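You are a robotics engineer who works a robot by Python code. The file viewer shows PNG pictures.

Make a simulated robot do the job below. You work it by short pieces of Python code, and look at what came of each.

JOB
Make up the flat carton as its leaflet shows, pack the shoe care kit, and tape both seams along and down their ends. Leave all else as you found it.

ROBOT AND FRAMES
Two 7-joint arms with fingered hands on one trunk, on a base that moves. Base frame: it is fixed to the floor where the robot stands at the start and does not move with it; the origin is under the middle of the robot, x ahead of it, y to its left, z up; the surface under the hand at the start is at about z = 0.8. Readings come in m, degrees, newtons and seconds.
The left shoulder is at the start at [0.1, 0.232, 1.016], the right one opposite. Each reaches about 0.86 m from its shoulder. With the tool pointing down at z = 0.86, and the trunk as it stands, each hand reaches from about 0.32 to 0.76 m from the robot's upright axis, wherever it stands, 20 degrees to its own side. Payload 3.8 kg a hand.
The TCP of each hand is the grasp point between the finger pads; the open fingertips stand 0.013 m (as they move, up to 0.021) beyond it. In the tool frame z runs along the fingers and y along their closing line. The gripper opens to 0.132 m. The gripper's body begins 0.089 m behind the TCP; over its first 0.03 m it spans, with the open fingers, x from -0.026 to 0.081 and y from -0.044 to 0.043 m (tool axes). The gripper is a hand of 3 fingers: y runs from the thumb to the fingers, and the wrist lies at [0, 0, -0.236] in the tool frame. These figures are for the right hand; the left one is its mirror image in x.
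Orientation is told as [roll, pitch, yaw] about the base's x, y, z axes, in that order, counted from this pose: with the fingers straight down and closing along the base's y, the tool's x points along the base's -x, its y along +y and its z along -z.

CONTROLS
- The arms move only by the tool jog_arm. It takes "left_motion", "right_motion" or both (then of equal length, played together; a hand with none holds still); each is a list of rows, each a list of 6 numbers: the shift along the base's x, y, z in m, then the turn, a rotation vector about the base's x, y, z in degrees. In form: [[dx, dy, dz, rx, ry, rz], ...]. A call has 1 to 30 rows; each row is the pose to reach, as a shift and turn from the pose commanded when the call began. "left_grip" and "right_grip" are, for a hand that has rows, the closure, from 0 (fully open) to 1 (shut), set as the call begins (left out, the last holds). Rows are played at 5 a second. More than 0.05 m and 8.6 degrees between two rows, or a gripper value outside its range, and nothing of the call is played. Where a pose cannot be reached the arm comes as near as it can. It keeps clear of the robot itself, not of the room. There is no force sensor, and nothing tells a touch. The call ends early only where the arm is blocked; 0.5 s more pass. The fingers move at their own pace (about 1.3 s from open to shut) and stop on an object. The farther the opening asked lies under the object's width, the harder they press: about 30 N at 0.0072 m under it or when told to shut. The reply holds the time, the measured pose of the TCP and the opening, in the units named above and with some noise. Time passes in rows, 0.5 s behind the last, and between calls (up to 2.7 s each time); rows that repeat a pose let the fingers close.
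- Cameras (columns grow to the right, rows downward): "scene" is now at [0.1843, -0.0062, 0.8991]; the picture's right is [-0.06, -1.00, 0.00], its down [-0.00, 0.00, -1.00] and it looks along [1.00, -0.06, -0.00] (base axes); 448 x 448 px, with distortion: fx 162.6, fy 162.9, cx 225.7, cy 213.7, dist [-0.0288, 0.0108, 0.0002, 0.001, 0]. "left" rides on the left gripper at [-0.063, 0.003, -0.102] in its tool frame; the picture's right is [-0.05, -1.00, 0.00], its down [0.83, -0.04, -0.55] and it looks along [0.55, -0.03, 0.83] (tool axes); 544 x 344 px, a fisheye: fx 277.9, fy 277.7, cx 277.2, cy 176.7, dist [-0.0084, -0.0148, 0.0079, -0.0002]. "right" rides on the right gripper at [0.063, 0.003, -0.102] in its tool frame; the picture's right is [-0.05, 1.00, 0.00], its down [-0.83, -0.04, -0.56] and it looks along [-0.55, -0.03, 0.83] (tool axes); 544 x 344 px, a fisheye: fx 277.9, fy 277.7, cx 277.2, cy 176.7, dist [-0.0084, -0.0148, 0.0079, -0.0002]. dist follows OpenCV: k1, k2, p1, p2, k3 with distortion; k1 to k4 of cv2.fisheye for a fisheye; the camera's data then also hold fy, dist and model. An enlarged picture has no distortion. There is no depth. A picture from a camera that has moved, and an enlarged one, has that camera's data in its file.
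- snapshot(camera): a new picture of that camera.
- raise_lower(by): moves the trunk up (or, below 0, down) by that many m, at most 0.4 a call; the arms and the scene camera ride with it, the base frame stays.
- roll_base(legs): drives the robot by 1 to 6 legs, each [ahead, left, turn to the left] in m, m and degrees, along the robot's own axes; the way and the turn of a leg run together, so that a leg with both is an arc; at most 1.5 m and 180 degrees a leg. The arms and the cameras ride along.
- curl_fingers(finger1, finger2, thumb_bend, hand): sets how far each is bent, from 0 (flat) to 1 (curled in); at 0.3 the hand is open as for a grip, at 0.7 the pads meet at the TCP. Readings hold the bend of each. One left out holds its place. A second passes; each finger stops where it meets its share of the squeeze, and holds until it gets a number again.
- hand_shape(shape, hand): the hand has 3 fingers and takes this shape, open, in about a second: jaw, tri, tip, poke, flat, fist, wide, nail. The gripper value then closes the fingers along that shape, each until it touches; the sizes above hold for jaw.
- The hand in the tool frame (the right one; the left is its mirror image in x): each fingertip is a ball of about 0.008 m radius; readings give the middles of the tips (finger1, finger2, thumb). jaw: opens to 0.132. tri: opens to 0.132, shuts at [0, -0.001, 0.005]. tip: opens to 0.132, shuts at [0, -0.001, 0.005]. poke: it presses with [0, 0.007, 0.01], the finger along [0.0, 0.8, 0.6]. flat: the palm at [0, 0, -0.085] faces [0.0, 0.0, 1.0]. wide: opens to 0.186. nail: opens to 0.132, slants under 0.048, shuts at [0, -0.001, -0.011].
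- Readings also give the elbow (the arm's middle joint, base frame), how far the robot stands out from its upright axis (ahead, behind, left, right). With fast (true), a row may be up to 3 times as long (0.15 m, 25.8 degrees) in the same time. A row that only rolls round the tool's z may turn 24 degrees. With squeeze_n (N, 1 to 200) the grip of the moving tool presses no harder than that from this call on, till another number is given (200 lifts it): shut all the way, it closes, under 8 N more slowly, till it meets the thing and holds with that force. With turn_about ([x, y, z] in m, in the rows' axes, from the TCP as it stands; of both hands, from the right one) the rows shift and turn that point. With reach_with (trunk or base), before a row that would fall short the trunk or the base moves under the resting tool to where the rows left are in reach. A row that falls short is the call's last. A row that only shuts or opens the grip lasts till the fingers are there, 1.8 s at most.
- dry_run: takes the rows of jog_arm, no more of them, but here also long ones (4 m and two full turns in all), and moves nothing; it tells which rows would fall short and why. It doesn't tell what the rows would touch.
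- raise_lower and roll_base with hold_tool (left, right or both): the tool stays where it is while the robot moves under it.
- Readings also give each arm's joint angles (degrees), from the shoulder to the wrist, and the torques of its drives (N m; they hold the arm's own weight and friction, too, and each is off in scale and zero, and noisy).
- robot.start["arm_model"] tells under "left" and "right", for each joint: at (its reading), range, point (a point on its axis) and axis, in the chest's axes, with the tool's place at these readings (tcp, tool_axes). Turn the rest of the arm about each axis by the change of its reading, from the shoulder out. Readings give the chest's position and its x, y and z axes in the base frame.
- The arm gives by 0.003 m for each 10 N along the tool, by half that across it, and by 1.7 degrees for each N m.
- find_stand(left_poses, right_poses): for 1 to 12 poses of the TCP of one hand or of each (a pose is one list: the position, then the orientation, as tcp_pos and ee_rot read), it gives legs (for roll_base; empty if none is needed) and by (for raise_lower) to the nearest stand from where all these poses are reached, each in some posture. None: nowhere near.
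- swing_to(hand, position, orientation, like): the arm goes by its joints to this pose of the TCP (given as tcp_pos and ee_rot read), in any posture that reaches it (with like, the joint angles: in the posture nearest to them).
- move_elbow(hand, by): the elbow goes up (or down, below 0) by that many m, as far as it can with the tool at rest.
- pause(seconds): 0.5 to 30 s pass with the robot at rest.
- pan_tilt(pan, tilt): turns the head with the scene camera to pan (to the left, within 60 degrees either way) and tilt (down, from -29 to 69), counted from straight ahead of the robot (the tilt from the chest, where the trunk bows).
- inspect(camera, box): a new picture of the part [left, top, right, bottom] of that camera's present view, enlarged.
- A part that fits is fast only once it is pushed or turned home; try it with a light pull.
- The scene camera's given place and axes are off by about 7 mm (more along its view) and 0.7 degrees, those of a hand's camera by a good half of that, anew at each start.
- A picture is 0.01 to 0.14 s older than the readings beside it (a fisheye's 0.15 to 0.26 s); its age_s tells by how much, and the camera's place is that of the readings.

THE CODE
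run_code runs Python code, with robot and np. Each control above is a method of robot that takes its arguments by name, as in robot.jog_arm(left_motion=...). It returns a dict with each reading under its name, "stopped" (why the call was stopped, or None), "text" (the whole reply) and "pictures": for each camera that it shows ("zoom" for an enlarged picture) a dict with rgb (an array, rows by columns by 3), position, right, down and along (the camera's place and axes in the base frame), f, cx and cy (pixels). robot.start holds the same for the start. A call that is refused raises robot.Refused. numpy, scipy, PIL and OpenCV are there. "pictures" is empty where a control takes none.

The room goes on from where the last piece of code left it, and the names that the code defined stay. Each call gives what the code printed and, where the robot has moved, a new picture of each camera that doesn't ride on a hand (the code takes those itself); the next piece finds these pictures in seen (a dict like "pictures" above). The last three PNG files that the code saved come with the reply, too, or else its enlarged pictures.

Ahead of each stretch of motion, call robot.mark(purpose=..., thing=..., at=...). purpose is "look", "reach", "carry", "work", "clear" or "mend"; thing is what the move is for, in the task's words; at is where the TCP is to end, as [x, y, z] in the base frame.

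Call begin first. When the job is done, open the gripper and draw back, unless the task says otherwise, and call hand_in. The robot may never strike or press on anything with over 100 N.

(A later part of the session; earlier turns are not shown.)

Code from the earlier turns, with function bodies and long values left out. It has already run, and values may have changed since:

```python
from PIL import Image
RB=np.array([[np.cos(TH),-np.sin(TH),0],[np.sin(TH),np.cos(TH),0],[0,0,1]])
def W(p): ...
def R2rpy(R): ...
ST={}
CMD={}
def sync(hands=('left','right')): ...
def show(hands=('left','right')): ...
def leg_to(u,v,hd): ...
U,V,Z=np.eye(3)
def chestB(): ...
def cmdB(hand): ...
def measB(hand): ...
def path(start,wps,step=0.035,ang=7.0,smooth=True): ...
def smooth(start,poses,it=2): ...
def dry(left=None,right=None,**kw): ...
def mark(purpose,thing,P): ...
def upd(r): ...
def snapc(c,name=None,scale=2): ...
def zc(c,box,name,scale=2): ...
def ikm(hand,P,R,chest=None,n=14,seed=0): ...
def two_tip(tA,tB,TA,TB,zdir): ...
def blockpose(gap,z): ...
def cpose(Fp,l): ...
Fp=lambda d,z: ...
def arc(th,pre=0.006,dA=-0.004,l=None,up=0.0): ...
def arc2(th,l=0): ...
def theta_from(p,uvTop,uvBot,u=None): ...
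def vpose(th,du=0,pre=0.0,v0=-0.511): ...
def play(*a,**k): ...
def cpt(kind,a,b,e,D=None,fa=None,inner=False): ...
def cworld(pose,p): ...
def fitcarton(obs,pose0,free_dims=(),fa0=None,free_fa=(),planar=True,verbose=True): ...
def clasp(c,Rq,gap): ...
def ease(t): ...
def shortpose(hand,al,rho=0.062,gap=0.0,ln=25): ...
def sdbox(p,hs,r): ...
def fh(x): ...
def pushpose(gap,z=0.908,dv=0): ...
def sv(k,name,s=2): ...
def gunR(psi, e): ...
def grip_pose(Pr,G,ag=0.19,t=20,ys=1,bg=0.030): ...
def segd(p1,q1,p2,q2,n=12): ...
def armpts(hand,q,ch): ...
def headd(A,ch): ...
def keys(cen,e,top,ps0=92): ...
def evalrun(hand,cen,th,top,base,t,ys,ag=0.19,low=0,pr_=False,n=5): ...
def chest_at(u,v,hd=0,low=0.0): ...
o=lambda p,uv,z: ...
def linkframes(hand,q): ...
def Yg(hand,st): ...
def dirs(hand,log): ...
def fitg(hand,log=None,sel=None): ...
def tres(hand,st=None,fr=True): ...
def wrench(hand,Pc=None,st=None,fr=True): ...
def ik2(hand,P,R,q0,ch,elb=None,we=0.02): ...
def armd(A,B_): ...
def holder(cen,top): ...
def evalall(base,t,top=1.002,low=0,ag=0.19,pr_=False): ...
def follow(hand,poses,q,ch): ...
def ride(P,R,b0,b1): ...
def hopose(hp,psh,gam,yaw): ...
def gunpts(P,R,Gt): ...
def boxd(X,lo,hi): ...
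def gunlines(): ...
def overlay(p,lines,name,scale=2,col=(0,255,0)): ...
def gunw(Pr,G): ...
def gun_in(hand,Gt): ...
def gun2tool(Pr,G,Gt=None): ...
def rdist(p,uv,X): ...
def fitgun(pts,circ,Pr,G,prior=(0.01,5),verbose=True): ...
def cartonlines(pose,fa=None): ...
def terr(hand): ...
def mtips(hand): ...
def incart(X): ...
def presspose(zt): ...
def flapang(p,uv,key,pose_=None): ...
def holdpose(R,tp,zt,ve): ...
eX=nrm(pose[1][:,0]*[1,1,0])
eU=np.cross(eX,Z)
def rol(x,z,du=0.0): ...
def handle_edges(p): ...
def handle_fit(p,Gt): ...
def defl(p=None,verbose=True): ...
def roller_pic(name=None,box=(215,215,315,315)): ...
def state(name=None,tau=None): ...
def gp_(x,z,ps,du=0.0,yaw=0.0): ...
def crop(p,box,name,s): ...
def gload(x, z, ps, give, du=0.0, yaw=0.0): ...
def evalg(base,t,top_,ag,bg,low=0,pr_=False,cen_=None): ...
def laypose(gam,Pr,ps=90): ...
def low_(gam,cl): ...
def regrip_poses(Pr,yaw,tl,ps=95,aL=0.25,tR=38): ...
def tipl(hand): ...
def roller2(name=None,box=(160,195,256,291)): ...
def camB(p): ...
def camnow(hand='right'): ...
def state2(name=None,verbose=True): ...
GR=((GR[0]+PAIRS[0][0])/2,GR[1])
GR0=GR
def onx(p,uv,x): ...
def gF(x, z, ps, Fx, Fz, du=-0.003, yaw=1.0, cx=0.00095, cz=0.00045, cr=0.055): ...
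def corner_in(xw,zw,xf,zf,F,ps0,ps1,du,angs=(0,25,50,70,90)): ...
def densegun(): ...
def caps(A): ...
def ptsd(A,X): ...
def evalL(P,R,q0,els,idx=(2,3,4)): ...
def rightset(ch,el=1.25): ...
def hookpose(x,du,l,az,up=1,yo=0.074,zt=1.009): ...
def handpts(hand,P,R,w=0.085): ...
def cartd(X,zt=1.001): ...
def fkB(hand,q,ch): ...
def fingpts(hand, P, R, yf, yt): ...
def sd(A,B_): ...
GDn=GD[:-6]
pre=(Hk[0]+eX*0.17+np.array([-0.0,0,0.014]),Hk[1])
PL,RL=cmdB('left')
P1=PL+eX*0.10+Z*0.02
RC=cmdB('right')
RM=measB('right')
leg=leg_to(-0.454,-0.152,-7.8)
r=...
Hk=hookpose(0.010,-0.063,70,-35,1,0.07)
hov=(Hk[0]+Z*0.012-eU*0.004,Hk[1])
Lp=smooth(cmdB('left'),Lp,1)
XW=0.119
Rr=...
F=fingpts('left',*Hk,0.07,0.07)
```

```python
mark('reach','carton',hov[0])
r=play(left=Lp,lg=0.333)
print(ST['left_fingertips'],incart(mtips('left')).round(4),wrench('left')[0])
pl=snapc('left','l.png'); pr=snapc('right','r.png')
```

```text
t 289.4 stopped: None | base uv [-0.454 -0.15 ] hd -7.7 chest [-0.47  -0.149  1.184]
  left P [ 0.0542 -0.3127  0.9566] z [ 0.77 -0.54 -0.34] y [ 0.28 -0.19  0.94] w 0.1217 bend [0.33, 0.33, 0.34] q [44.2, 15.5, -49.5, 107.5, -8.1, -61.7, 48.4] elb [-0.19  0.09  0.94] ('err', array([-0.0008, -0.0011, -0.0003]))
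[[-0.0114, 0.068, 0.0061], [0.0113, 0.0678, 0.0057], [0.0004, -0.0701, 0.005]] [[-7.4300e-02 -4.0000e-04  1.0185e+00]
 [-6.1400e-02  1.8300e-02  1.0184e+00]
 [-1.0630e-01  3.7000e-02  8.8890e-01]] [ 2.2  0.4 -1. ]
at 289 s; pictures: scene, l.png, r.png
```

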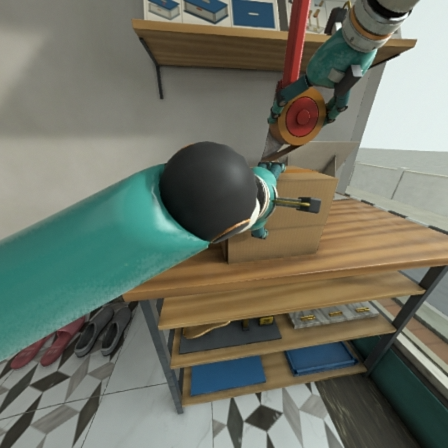

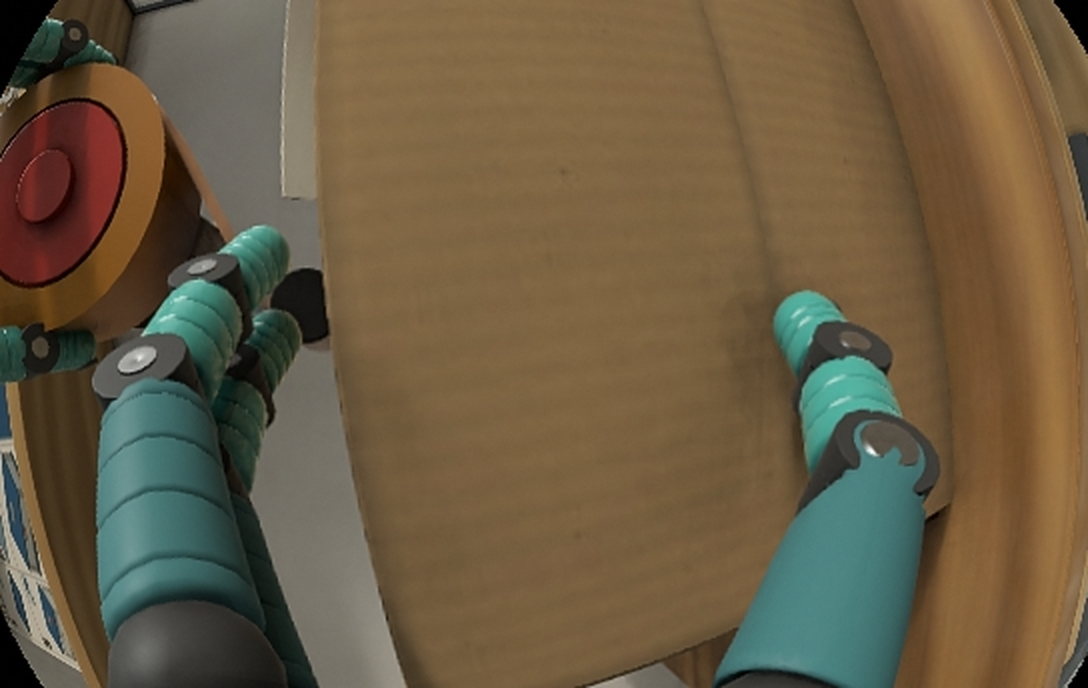

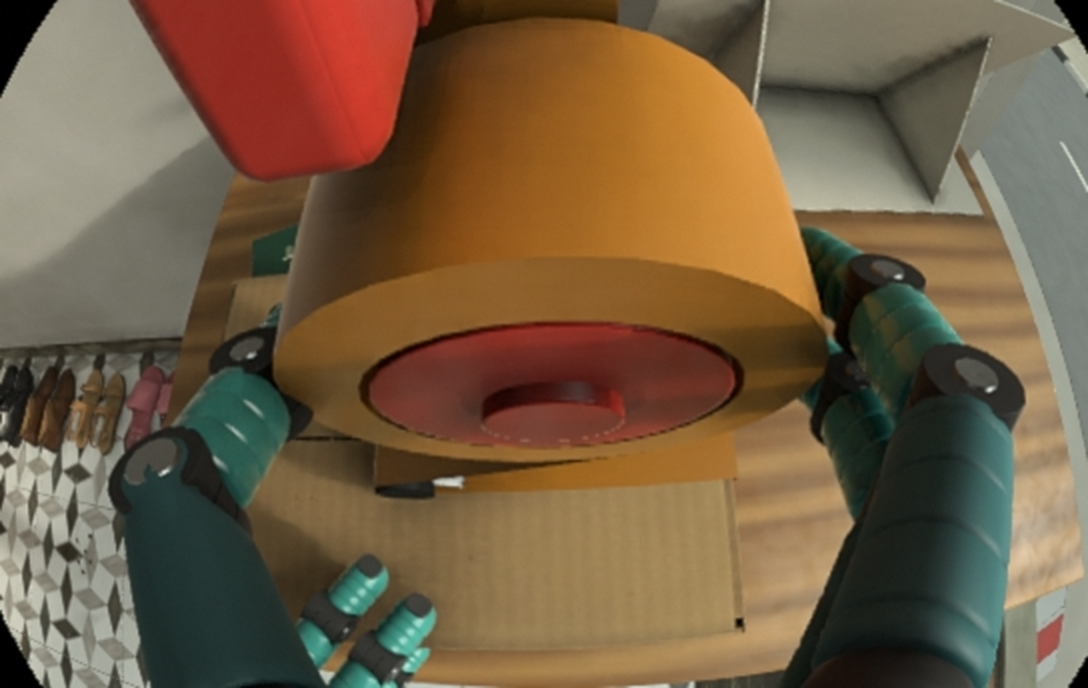

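```python
PL,RL=cmdB('left'); P2=PL+eU*0.004-Z*0.022
mark('work','carton',P2)
r=play(left=path((PL,RL),[(PL+eU*0.004-Z*0.009,RL,0.01),(P2,RL,0.007)]))
print(ST['left_fingertips'],incart(mtips('left')).round(4),wrench('left',mtips('left')[:2].mean(0))[0])
state2(); pl=snapc('left','l.png'); pr=snapc('right','r.png')
```

```text
t 290.5 stopped: None | base uv [-0.454 -0.15 ] hd -7.7 chest [-0.471 -0.149  1.184]
  left P [ 0.0595 -0.3135  0.9371] z [ 0.77 -0.54 -0.33] y [ 0.27 -0.19  0.94] w 0.1242 bend [0.3, 0.3, 0.33] q [42.6, 15.3, -49.9, 104.7, -10.1, -57.9, 49.3] elb [-0.2   0.09  0.94] ('err', array([ 0.0006, -0.0019,  0.0022]))
[[-0.0116, 0.0745, 0.0042], [0.0114, 0.0741, 0.0041], [0.0001, -0.0706, 0.0038]] [[-0.069  -0.0012  1.006 ]
 [-0.0558  0.0176  1.0056]
 [-0.1019  0.0362  0.8692]] [-0.7  1.9  4.8]
t 290.5 free roller [-0.0011  0.0039  1.0081] give b,c mm [-2.2  0.6] -> roller [-0.0017  0.006   1.0094] psi 89.6 c [-1.    -0.001 -0.007] F [1.6 0.3 0.4] | L [-0.2  1.5  5.5] tips y [ 0.0565  0.057  -0.0591]
at 291 s; pictures: scene, l.png, r.png
```

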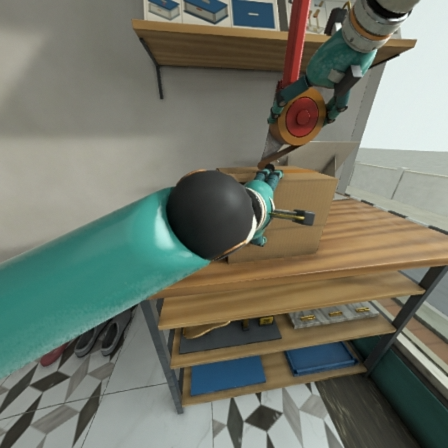

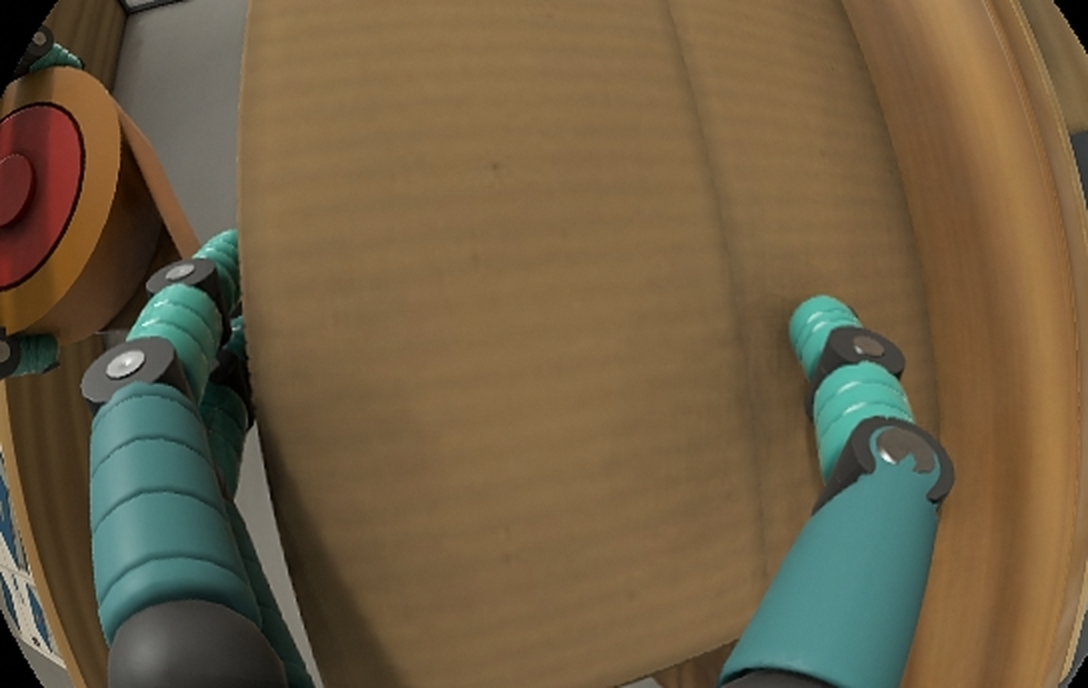

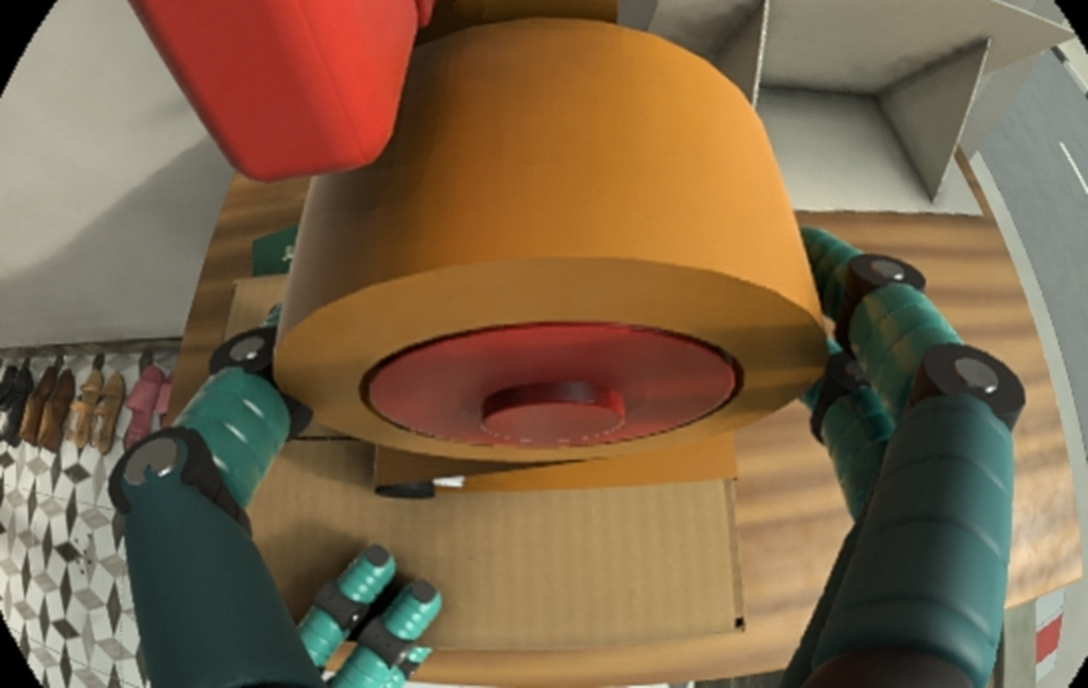

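```python
PL,RL=cmdB('left')
r=play(left=[(PL-Z*0.003,RL)],squeeze_n=22,quiet=True)
r=upd(robot.curl_fingers(finger1=0.55,finger2=0.55,hand='left')); show(['left'])
print(ST['left_fingertips'],incart(mtips('left')).round(4),wrench('left',mtips('left')[:2].mean(0))[0])
state2(); pl=snapc('left','l.png'); pr=snapc('right','r.png')
```

```text
t 292.2 stopped: None | base uv [-0.454 -0.15 ] hd -7.7 chest [-0.471 -0.148  1.183]
  left P [ 0.0599 -0.3138  0.9363] z [ 0.77 -0.54 -0.33] y [ 0.27 -0.19  0.94] w 0.1297 bend [0.31, 0.31, 0.32] q [42.6, 15.3, -50.0, 104.6, -10.2, -57.7, 49.2] elb [-0.2   0.09  0.93] ('err', array([ 0.0009, -0.0023,  0.0044]))
[[-0.0116, 0.0736, 0.0031], [0.013, 0.0738, 0.0035], [0.0001, -0.0706, 0.0038]] [[-7.0000e-02 -1.0000e-03  1.0047e+00]
 [-5.5200e-02  1.8700e-02  1.0047e+00]
 [-1.0140e-01  3.6100e-02  8.6840e-01]] [ 0.6 -0.5 10.5]
t 292.2 free roller [-0.0017  0.004   1.0081] give b,c mm [-2.2  0.8] -> roller [-0.0024  0.0061  1.0093] psi 89.6 c [-1.    -0.001 -0.007] F [1.6 0.4 0.6] | L [ 2.7 -2.3 10.6] tips y [ 0.0565  0.057  -0.0591]
at 292 s; pictures: scene, l.png, r.png
```

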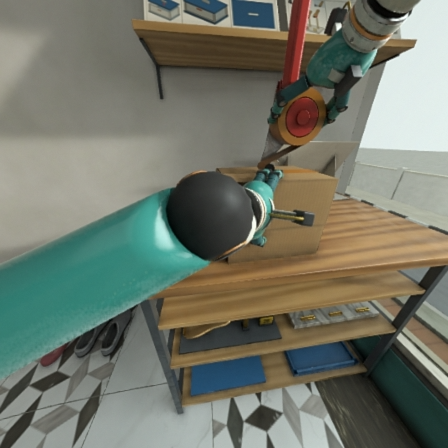

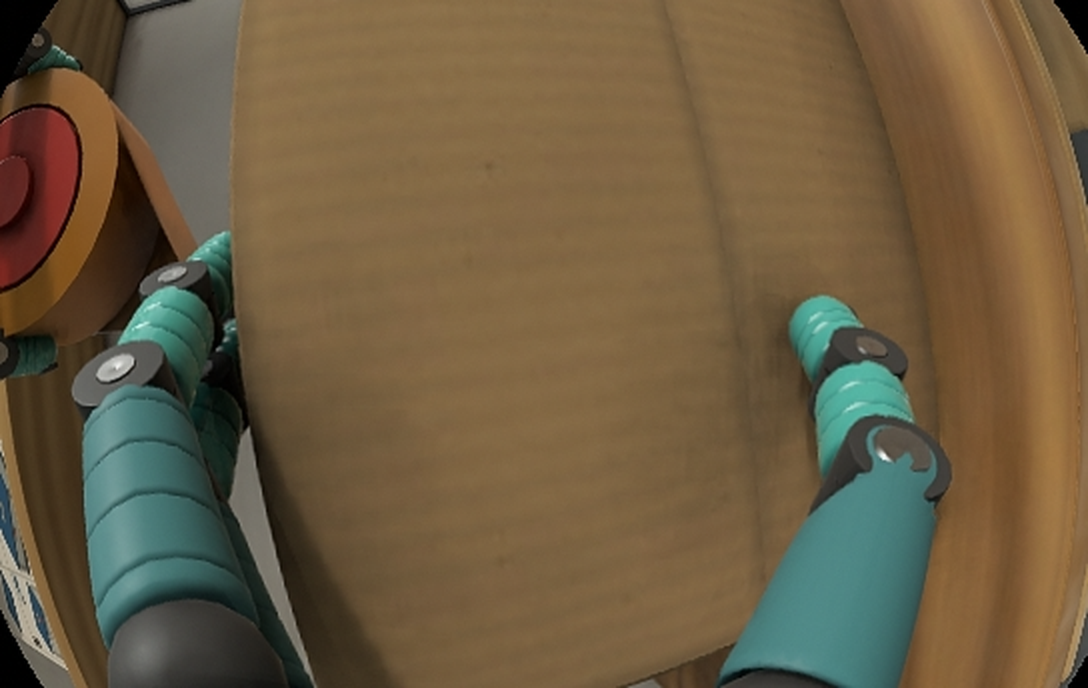

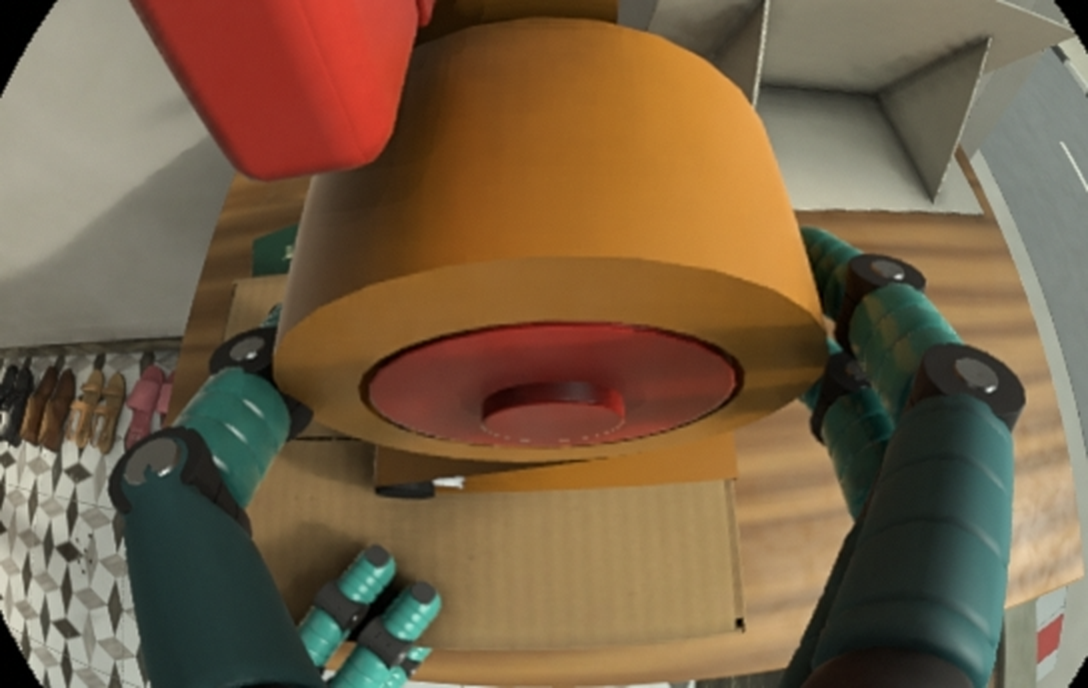

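```python
PL,RL=cmdB('left')
xs=np.linspace(0.006,0.104,10)[1:]; pss=np.linspace(90,44,10)[1:]
Rr=[gF(x,1.0107,p_,0,10,du=0.0,yaw=0) for x,p_ in zip(xs,pss)]
Lq=[(PL-Z*0.004*min(1,(i+1)/2),RL) for i in range(len(Rr))]
mark('work','tape',Rr[-1][0])
r=play(left=Lq,right=Rr,squeeze_n=200)
print(ST['left_fingertips'],incart(mtips('left')).round(4),wrench('left',mtips('left')[:2].mean(0))[0])
state2('rz.png'); pl=snapc('left','l.png'); pr=snapc('right','r.png')
```

```text
t 294.5 stopped: None | base uv [-0.454 -0.15 ] hd -7.7 chest [-0.472 -0.148  1.183]
  left P [ 0.06   -0.3136  0.9339] z [ 0.77 -0.55 -0.33] y [ 0.27 -0.19  0.95] w 0.1319 bend [0.29, 0.29, 0.32] q [42.6, 15.6, -50.7, 104.1, -10.9, -56.9, 50.3] elb [-0.2   0.09  0.94] ('err', array([ 0.0011, -0.0021,  0.006 ]))
  right P [ 0.1385 -0.1989  1.1283] z [ 0.84 -0.38 -0.38] y [ 0.   -0.7   0.71] w 0.0957 bend [0.4, 0.4, 0.41] q [119.7, 20.9, -98.3, 87.7, -130.3, 89.7, -26.1] elb [-0.16 -0.37  1.32] ('err', array([0.0007, 0.0004, 0.0041]))
[[-0.0119, 0.0768, 0.002], [0.0129, 0.0763, 0.0018], [0.0001, -0.0706, 0.0038]] [[-7.0400e-02 -8.0000e-04  1.0059e+00]
 [-5.6200e-02  1.9500e-02  1.0055e+00]
 [-1.0090e-01  3.6000e-02  8.6590e-01]] [ 0.9 -0.8 13.2]
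t 294.5 free roller [1.0000e-03 1.0680e-01 1.0088e+00] give b,c mm [-1.1 -0.2] -> roller [0.0011 0.108  1.0085] psi 45.5 c [-1.    -0.004 -0.008] F [-0.3 -0.5  4.6] | L [ 2.  -1.8 13.8] tips y [ 0.0565  0.057  -0.0591]
at 294 s; pictures: scene, rz.png, l.png, r.png
```

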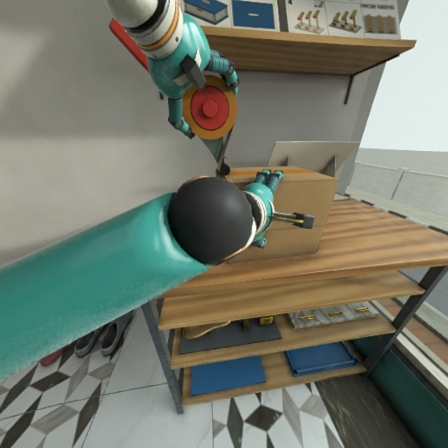

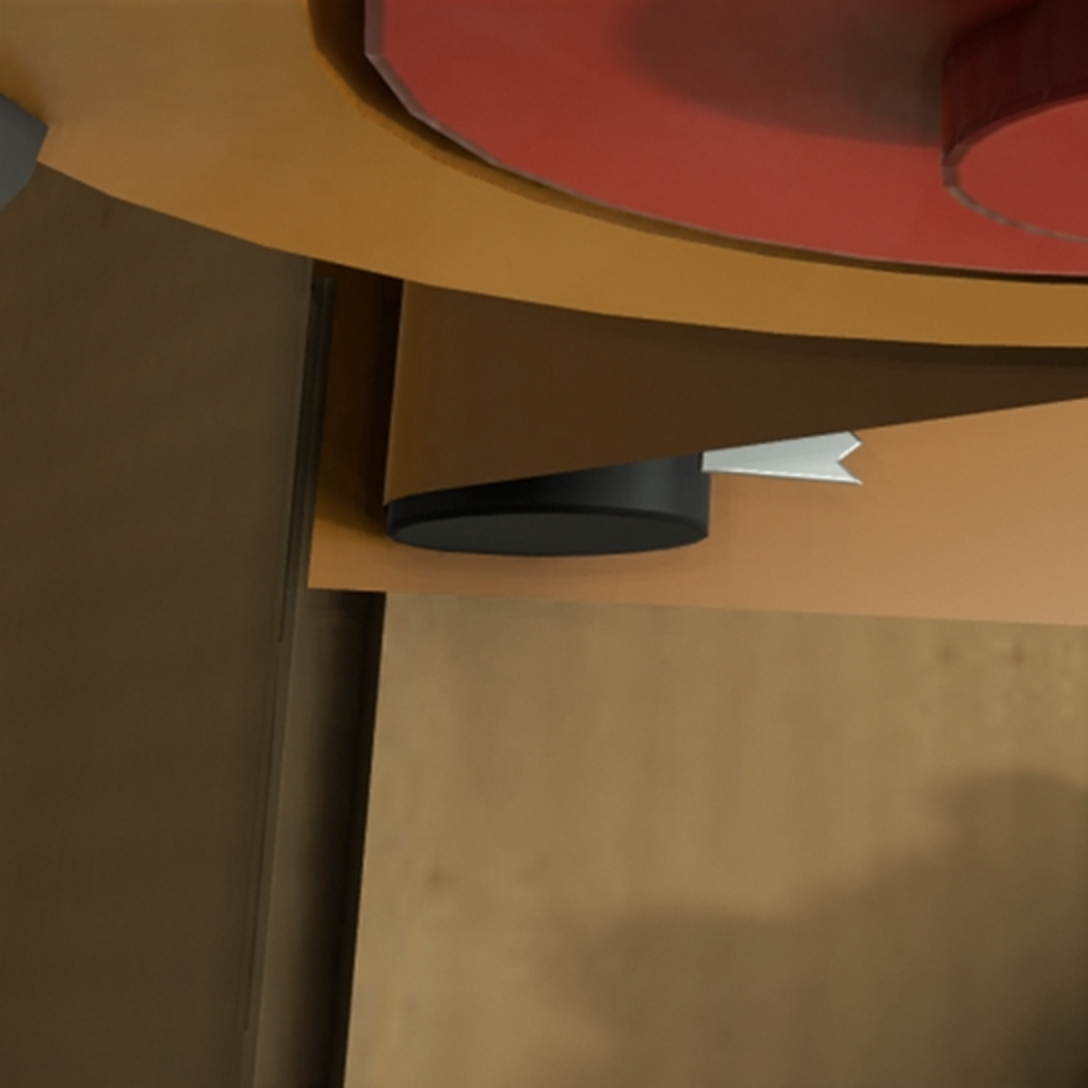

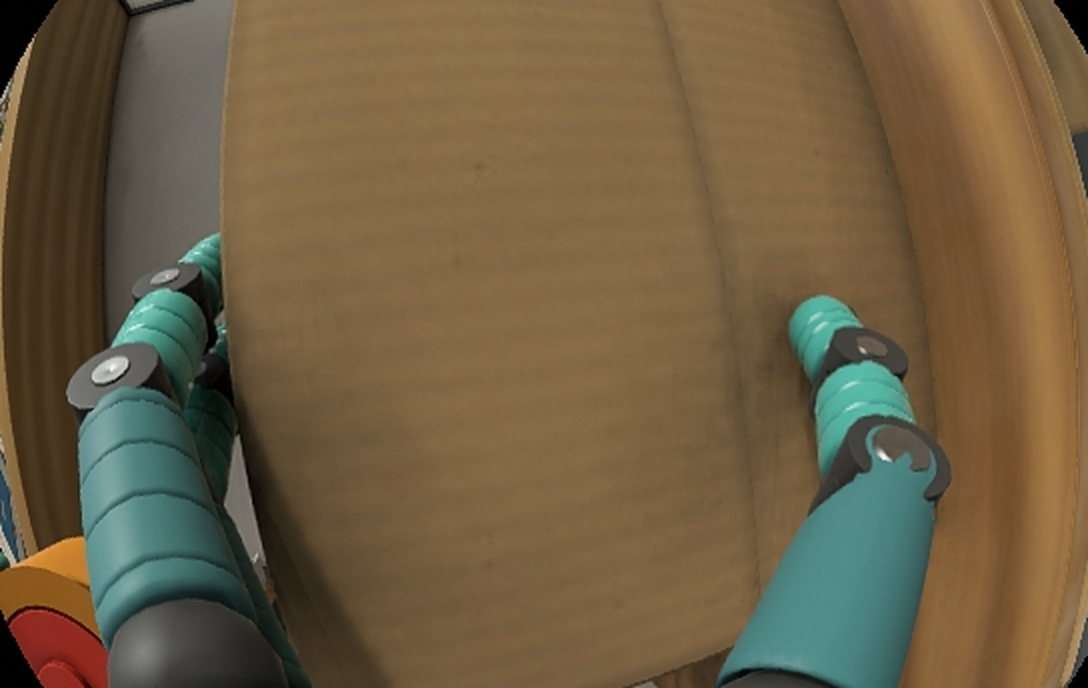

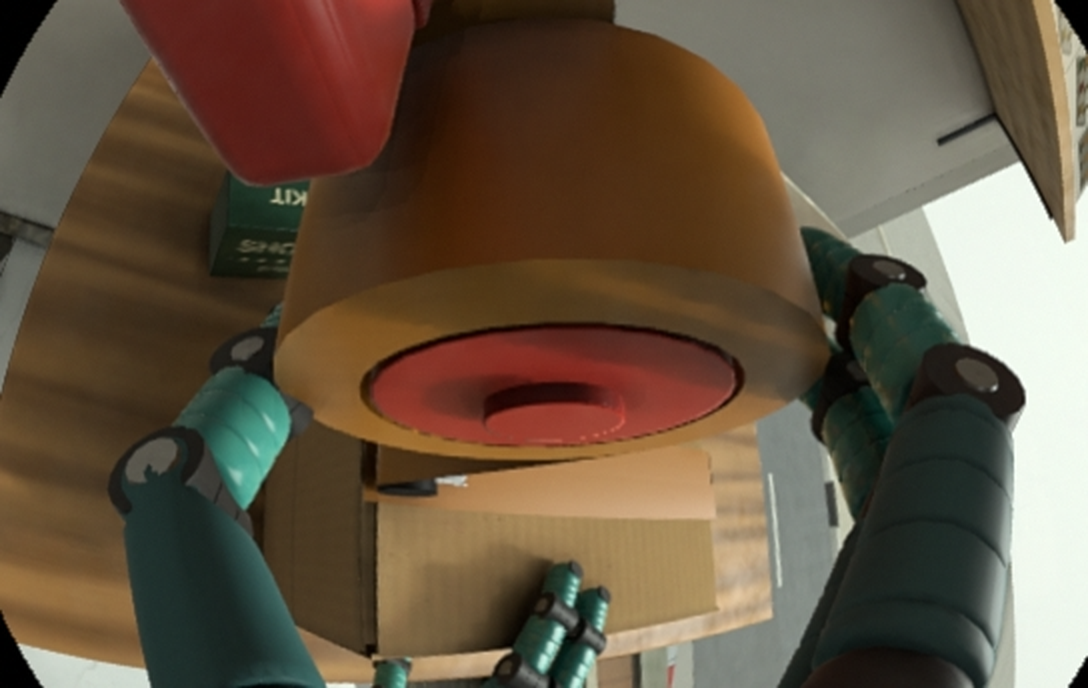

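```python
r=upd(robot.curl_fingers(finger1=0.6,finger2=0.6,hand='left')); show(['left'])
print(ST['left_fingertips'],incart(mtips('left')).round(4),wrench('left',mtips('left')[:2].mean(0))[0])
x_,p,s_=roller2('rz.png'); pr=snapc('right','r.png')
for uv,z in[((347,1080),0.999),((385,595),0.999),((250,1080),0.995),((298,600),0.995),((309,587),0.999)]: print(uv,incart(o(p,uv,z)).round(4))
for uv,z in[((263,545),0.8),((268,480),0.8),((366,652),0.995)]: print(uv,incart(o(pr,uv,z)).round(4))
state2()
```

```text
t 295.3 stopped: None | base uv [-0.454 -0.15 ] hd -7.7 chest [-0.472 -0.149  1.183]
  left P [ 0.0599 -0.3136  0.9365] z [ 0.77 -0.55 -0.32] y [ 0.26 -0.19  0.95] w 0.1305 bend [0.3, 0.3, 0.32] q [42.7, 15.6, -50.6, 104.1, -10.9, -56.9, 50.2] elb [-0.2   0.09  0.94] ('err', array([ 0.001 , -0.0021,  0.0086]))
[[-0.0118, 0.0743, 0.0024], [0.0121, 0.0737, 0.0021], [0.0001, -0.0706, 0.0038]] [[-7.0900e-02 -4.0000e-04  1.0060e+00]
 [-5.7300e-02  1.9200e-02  1.0055e+00]
 [-1.0090e-01  3.6000e-02  8.6850e-01]] [ 0.6 -1.5 14.9]
(347, 1080) [[-0.0633  0.1145  0.999 ]]
(385, 595) [[-0.0288  0.1154  0.999 ]]
(250, 1080) [[-0.0631  0.1201  0.995 ]]
(298, 600) [[-0.0291  0.1206  0.995 ]]
(309, 587) [[-0.0286  0.1215  0.999 ]]
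(263, 545) [[-0.0431  0.1181  0.8   ]]
(268, 480) [[0.0048 0.1178 0.8   ]]
(366, 652) [[-0.0903  0.1184  0.995 ]]
t 295.3 free roller [4.000e-04 1.072e-01 1.011e+00] give b,c mm [-1.2  0.6] -> roller [-2.0000e-04  1.0860e-01  1.0107e+00] psi 45.6 c [-1.    -0.003 -0.009] F [-0.6 -0.2  4.9] | L [ 1.6 -2.4 15.7] tips y [ 0.0565  0.057  -0.0591]
at 295 s; pictures: scene, rz.png, r.png
```

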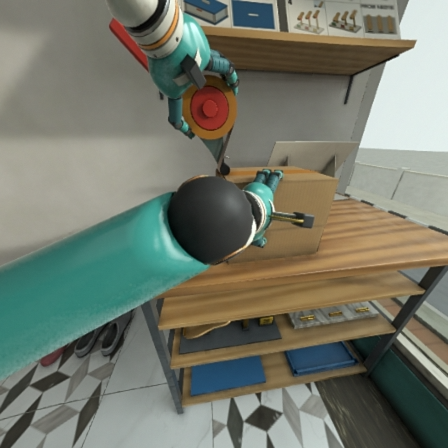

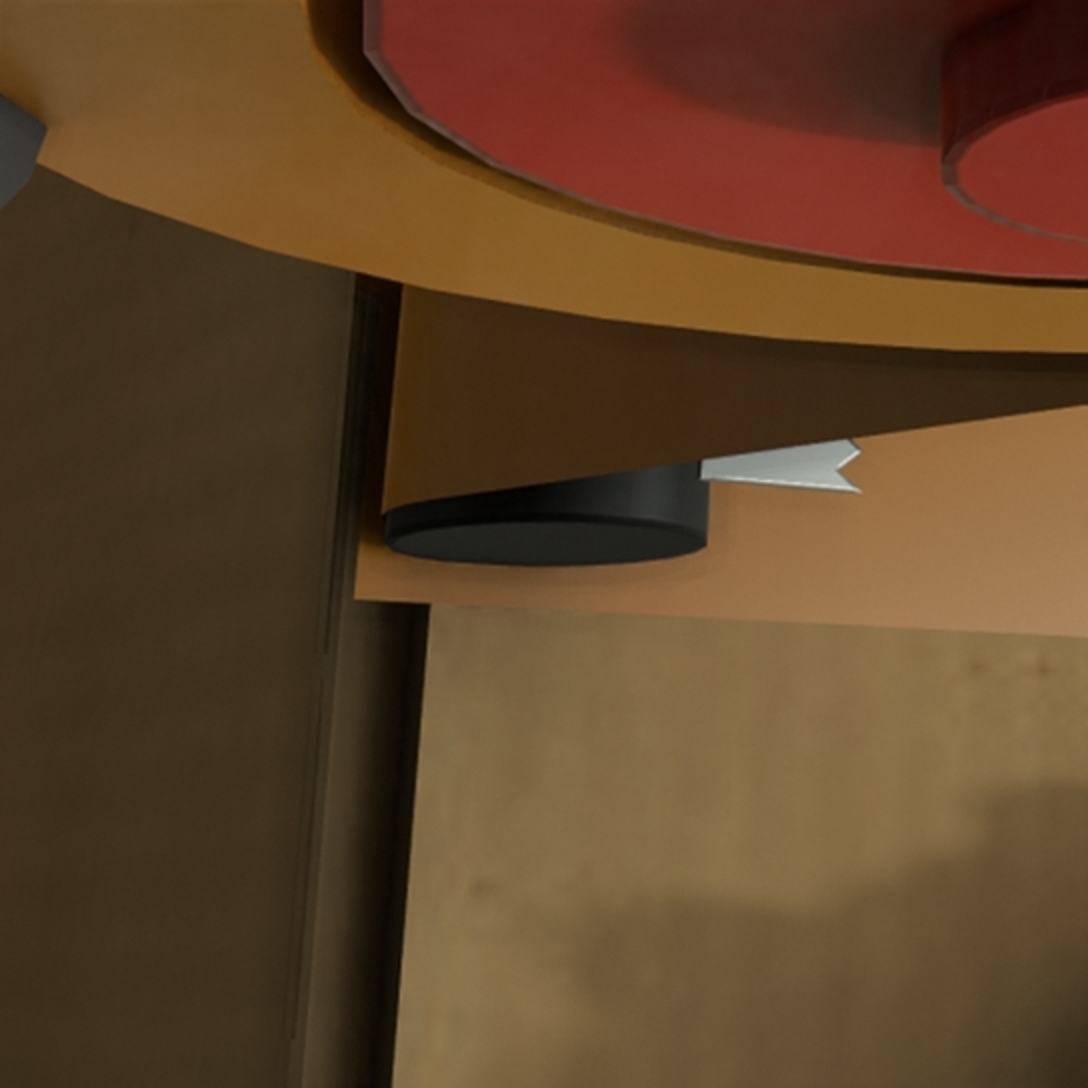

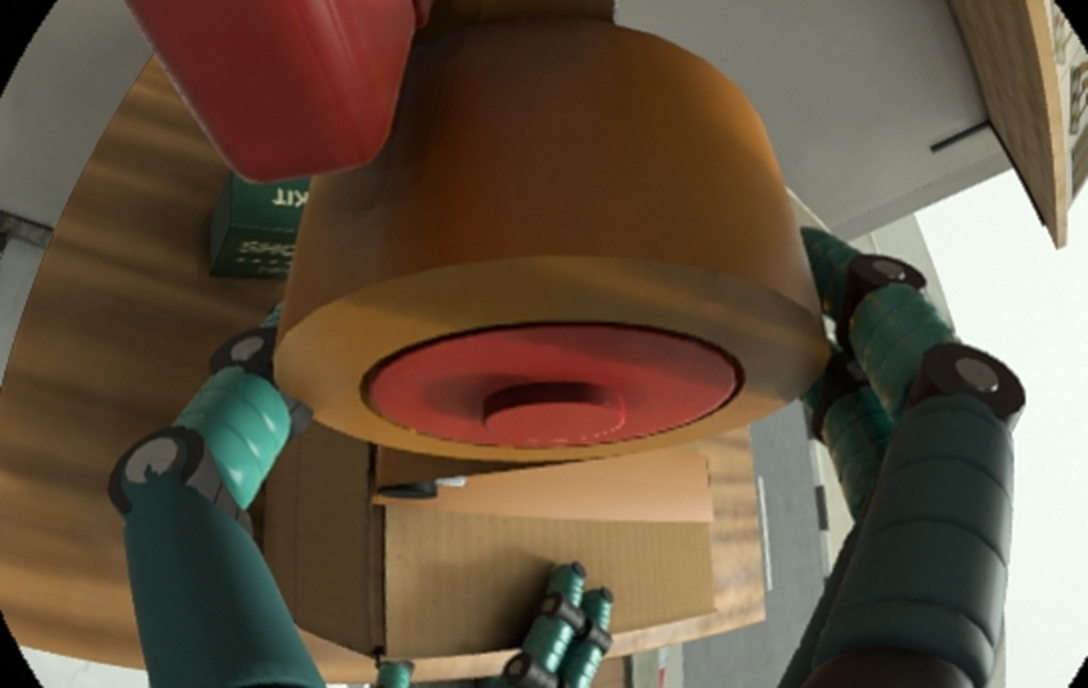

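```python
XW=0.118
def corner_out(xw,zw,xf,zf,F0,F1,ps0,ps1,du,yaw,angs=(85,62,42,22,0)):
    out=[]
    for t in angs:
        n=np.array([np.cos(np.radians(t)),np.sin(np.radians(t))]); c1=np.array([xw,zw]); c2=np.array([xf,zf]); F=F1+(F0-F1)*t/90
        c_=c1 if c1@n>=c2@n else c2; p=c_+0.012*n
        out.append(gF(p[0],p[1],ps1+(ps0-ps1)*t/90,F*n[0],F*n[1],du=du,yaw=yaw*(1-t/90)))
    return out
Rr=corner_out(XW,0.995,0.111,0.999,9,8,42,37,-0.003,1.3)+[gF(XW+0.012,z,37,8,0,du=-0.003,yaw=1.3) for z in(0.987,0.979,0.971)]
for p_ in Rr: print(incart(p_[0]+p_[1]@GR0[0])[0].round(4))
PL,RL=cmdB('left'); Lq=[(PL-Z*0.003*min(1,(i+1)/2),RL) for i in range(len(Rr))]
mark('work','tape',Rr[-1][0])
r=play(left=Lq,right=Rr)
print(ST['left_fingertips'],incart(mtips('left')).round(4),wrench('left',mtips('left')[:2].mean(0))[0])
state2('rz.png'); pl=snapc('left','l.png'); pr=snapc('right','r.png')
```

```text
[-0.003   0.1129  1.0064]
[-0.003   0.1117  1.0065]
[-0.003   0.1179  1.0016]
[-0.003   0.1173  0.9999]
[-0.003   0.1168  0.9973]
[-0.003   0.1168  0.9893]
[-0.003   0.1168  0.9813]
[-0.003   0.1168  0.9733]
t 297.4 stopped: None | base uv [-0.454 -0.15 ] hd -7.7 chest [-0.472 -0.147  1.183]
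  left P [ 0.0587 -0.314   0.9328] z [ 0.77 -0.55 -0.32] y [ 0.26 -0.19  0.95] w 0.132 bend [0.29, 0.29, 0.32] q [42.6, 15.7, -50.8, 104.2, -11.0, -56.7, 50.0] elb [-0.2   0.09  0.93] ('err', array([-0.0003, -0.0024,  0.0079]))
  right P [ 0.1331 -0.1641  1.0855] z [ 0.85 -0.41 -0.33] y [ 0.03 -0.59  0.81] w 0.0949 bend [0.42, 0.42, 0.41] q [118.2, 10.9, -102.8, 81.6, -131.9, 91.7, -28.4] elb [-0.16 -0.32  1.29] ('err', array([-0.0002,  0.0029,  0.0018]))
[[-0.0125, 0.076, 0.0014], [0.0118, 0.0755, 0.0022], [0.0001, -0.0706, 0.0038]] [[-0.0733 -0.0013  1.0043]
 [-0.0584  0.018   1.0036]
 [-0.1019  0.0358  0.8647]] [-1.4 -3.4 15.5]
t 297.4 free roller [-0.0045  0.125   0.9716] give b,c mm [-7.1  2.3] -> roller [-0.007   0.1325  0.9684] psi 36.7 c [-0.999 -0.032  0.003] F [-0.2  7.2 -2.3] | L [ 0.  -4.6 16.6] tips y [ 0.055   0.0548 -0.0611]
at 297 s; pictures: scene, rz.png, l.png, r.png
```

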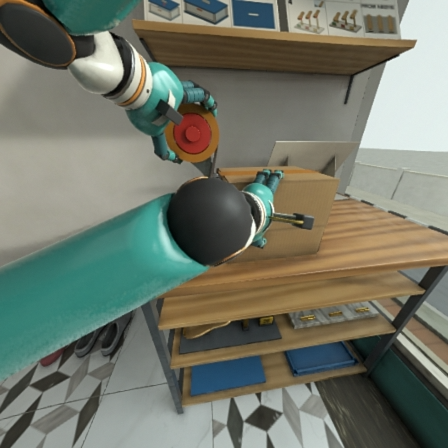

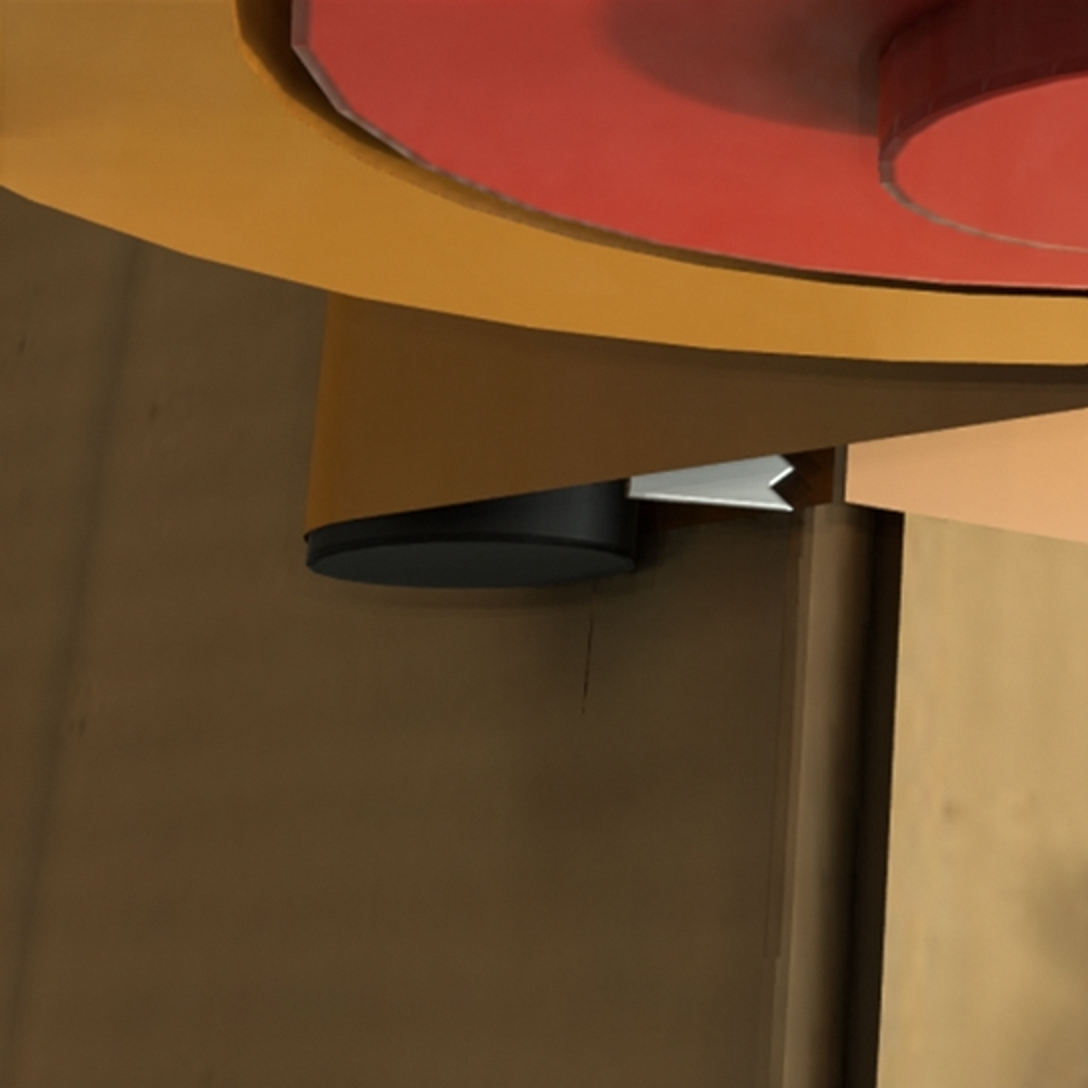

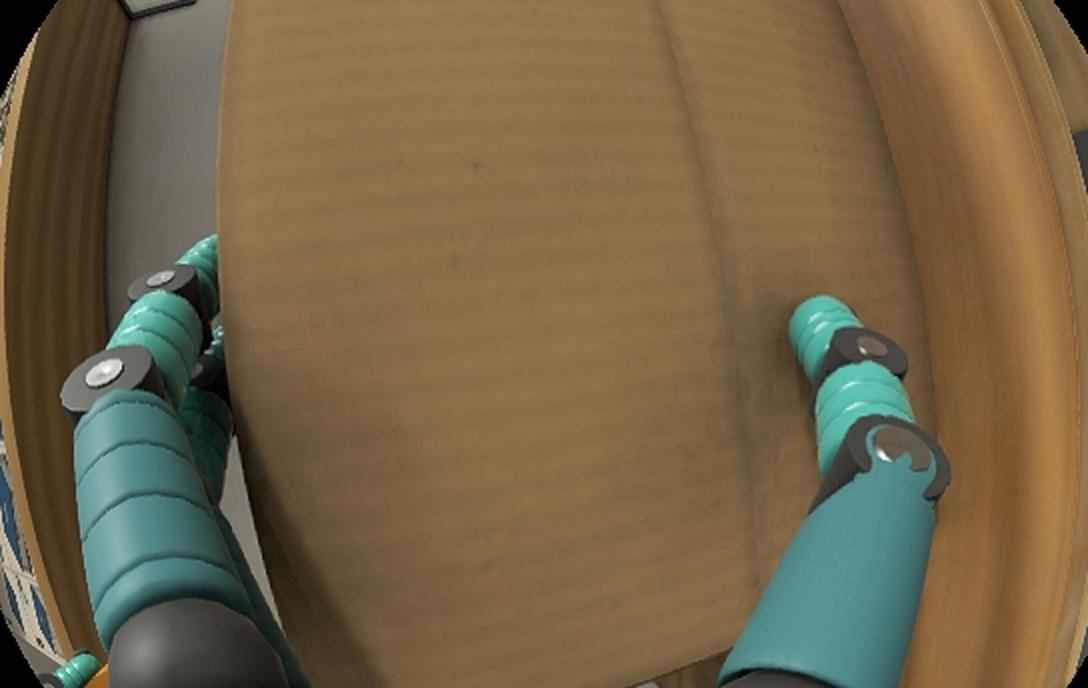

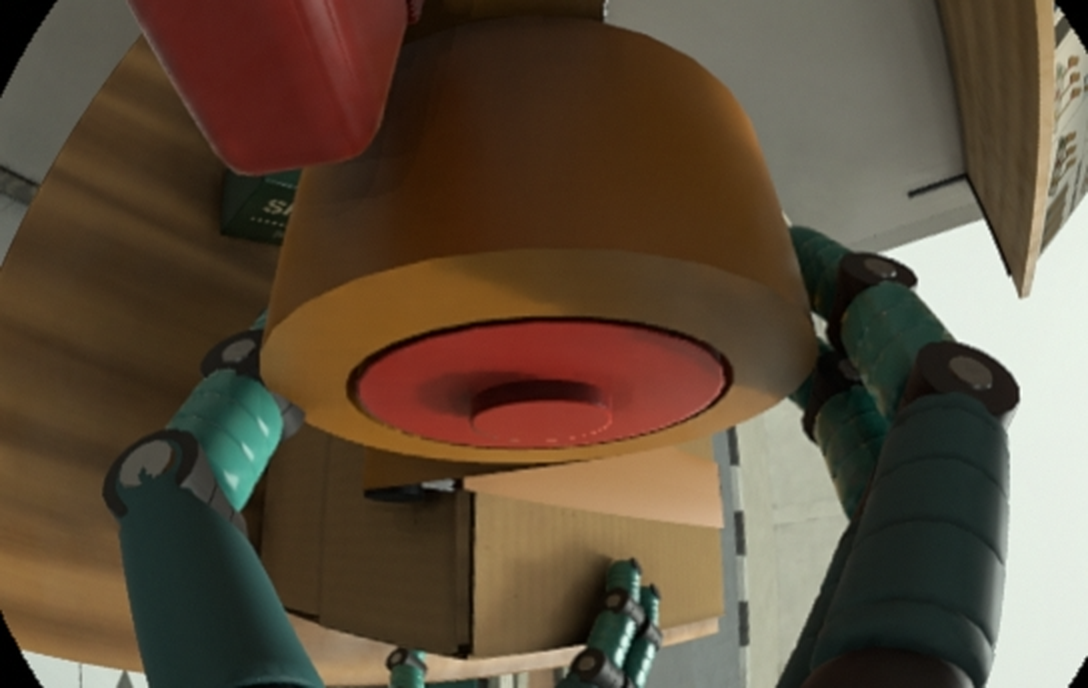

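```python
def bright(name,g=0.6):
    im=np.asarray(Image.open(name)).astype(float)/255; Image.fromarray((im**g*255).astype('uint8')).save(name)
Rr=[gF(XW+0.0115,z,35.5,8,0,du=0.001,yaw=1.0) for z in np.linspace(0.971,0.941,5)[1:]]
mark('work','tape',Rr[-1][0])
r=play(right=Rr)
print(incart(mtips('left')).round(4),wrench('left',mtips('left')[:2].mean(0))[0])
state2('rz.png'); bright('rz.png'); pr=snapc('right','r.png'); psz=zc('scene',[150,100,270,220],'sz.png')
```

```text
t 298.6 stopped: None | base uv [-0.454 -0.15 ] hd -7.7 chest [-0.472 -0.147  1.183]
  right P [ 0.1377 -0.1609  1.054 ] z [ 0.85 -0.42 -0.31] y [ 0.02 -0.57  0.82] w 0.0949 bend [0.41, 0.42, 0.41] q [115.3, 7.3, -105.5, 77.8, -133.8, 91.1, -27.3] elb [-0.15 -0.31  1.27] ('err', array([0.0003, 0.0036, 0.0015]))
[[-7.2300e-02 -7.0000e-04  1.0043e+00]
 [-5.8400e-02  1.8000e-02  1.0037e+00]
 [-1.0190e-01  3.5800e-02  8.6480e-01]] [-2.3 -2.3 16.3]
t 298.6 free roller [0.002  0.124  0.9417] give b,c mm [-7.   3.1] -> roller [-0.0014  0.1312  0.9384] psi 35.2 c [-1.    -0.029 -0.002] F [-1.   6.8 -1.9] | L [-0.6 -3.8 17.6] tips y [ 0.055   0.0548 -0.0611]
at 299 s; pictures: scene, rz.png, r.png, sz.png
```

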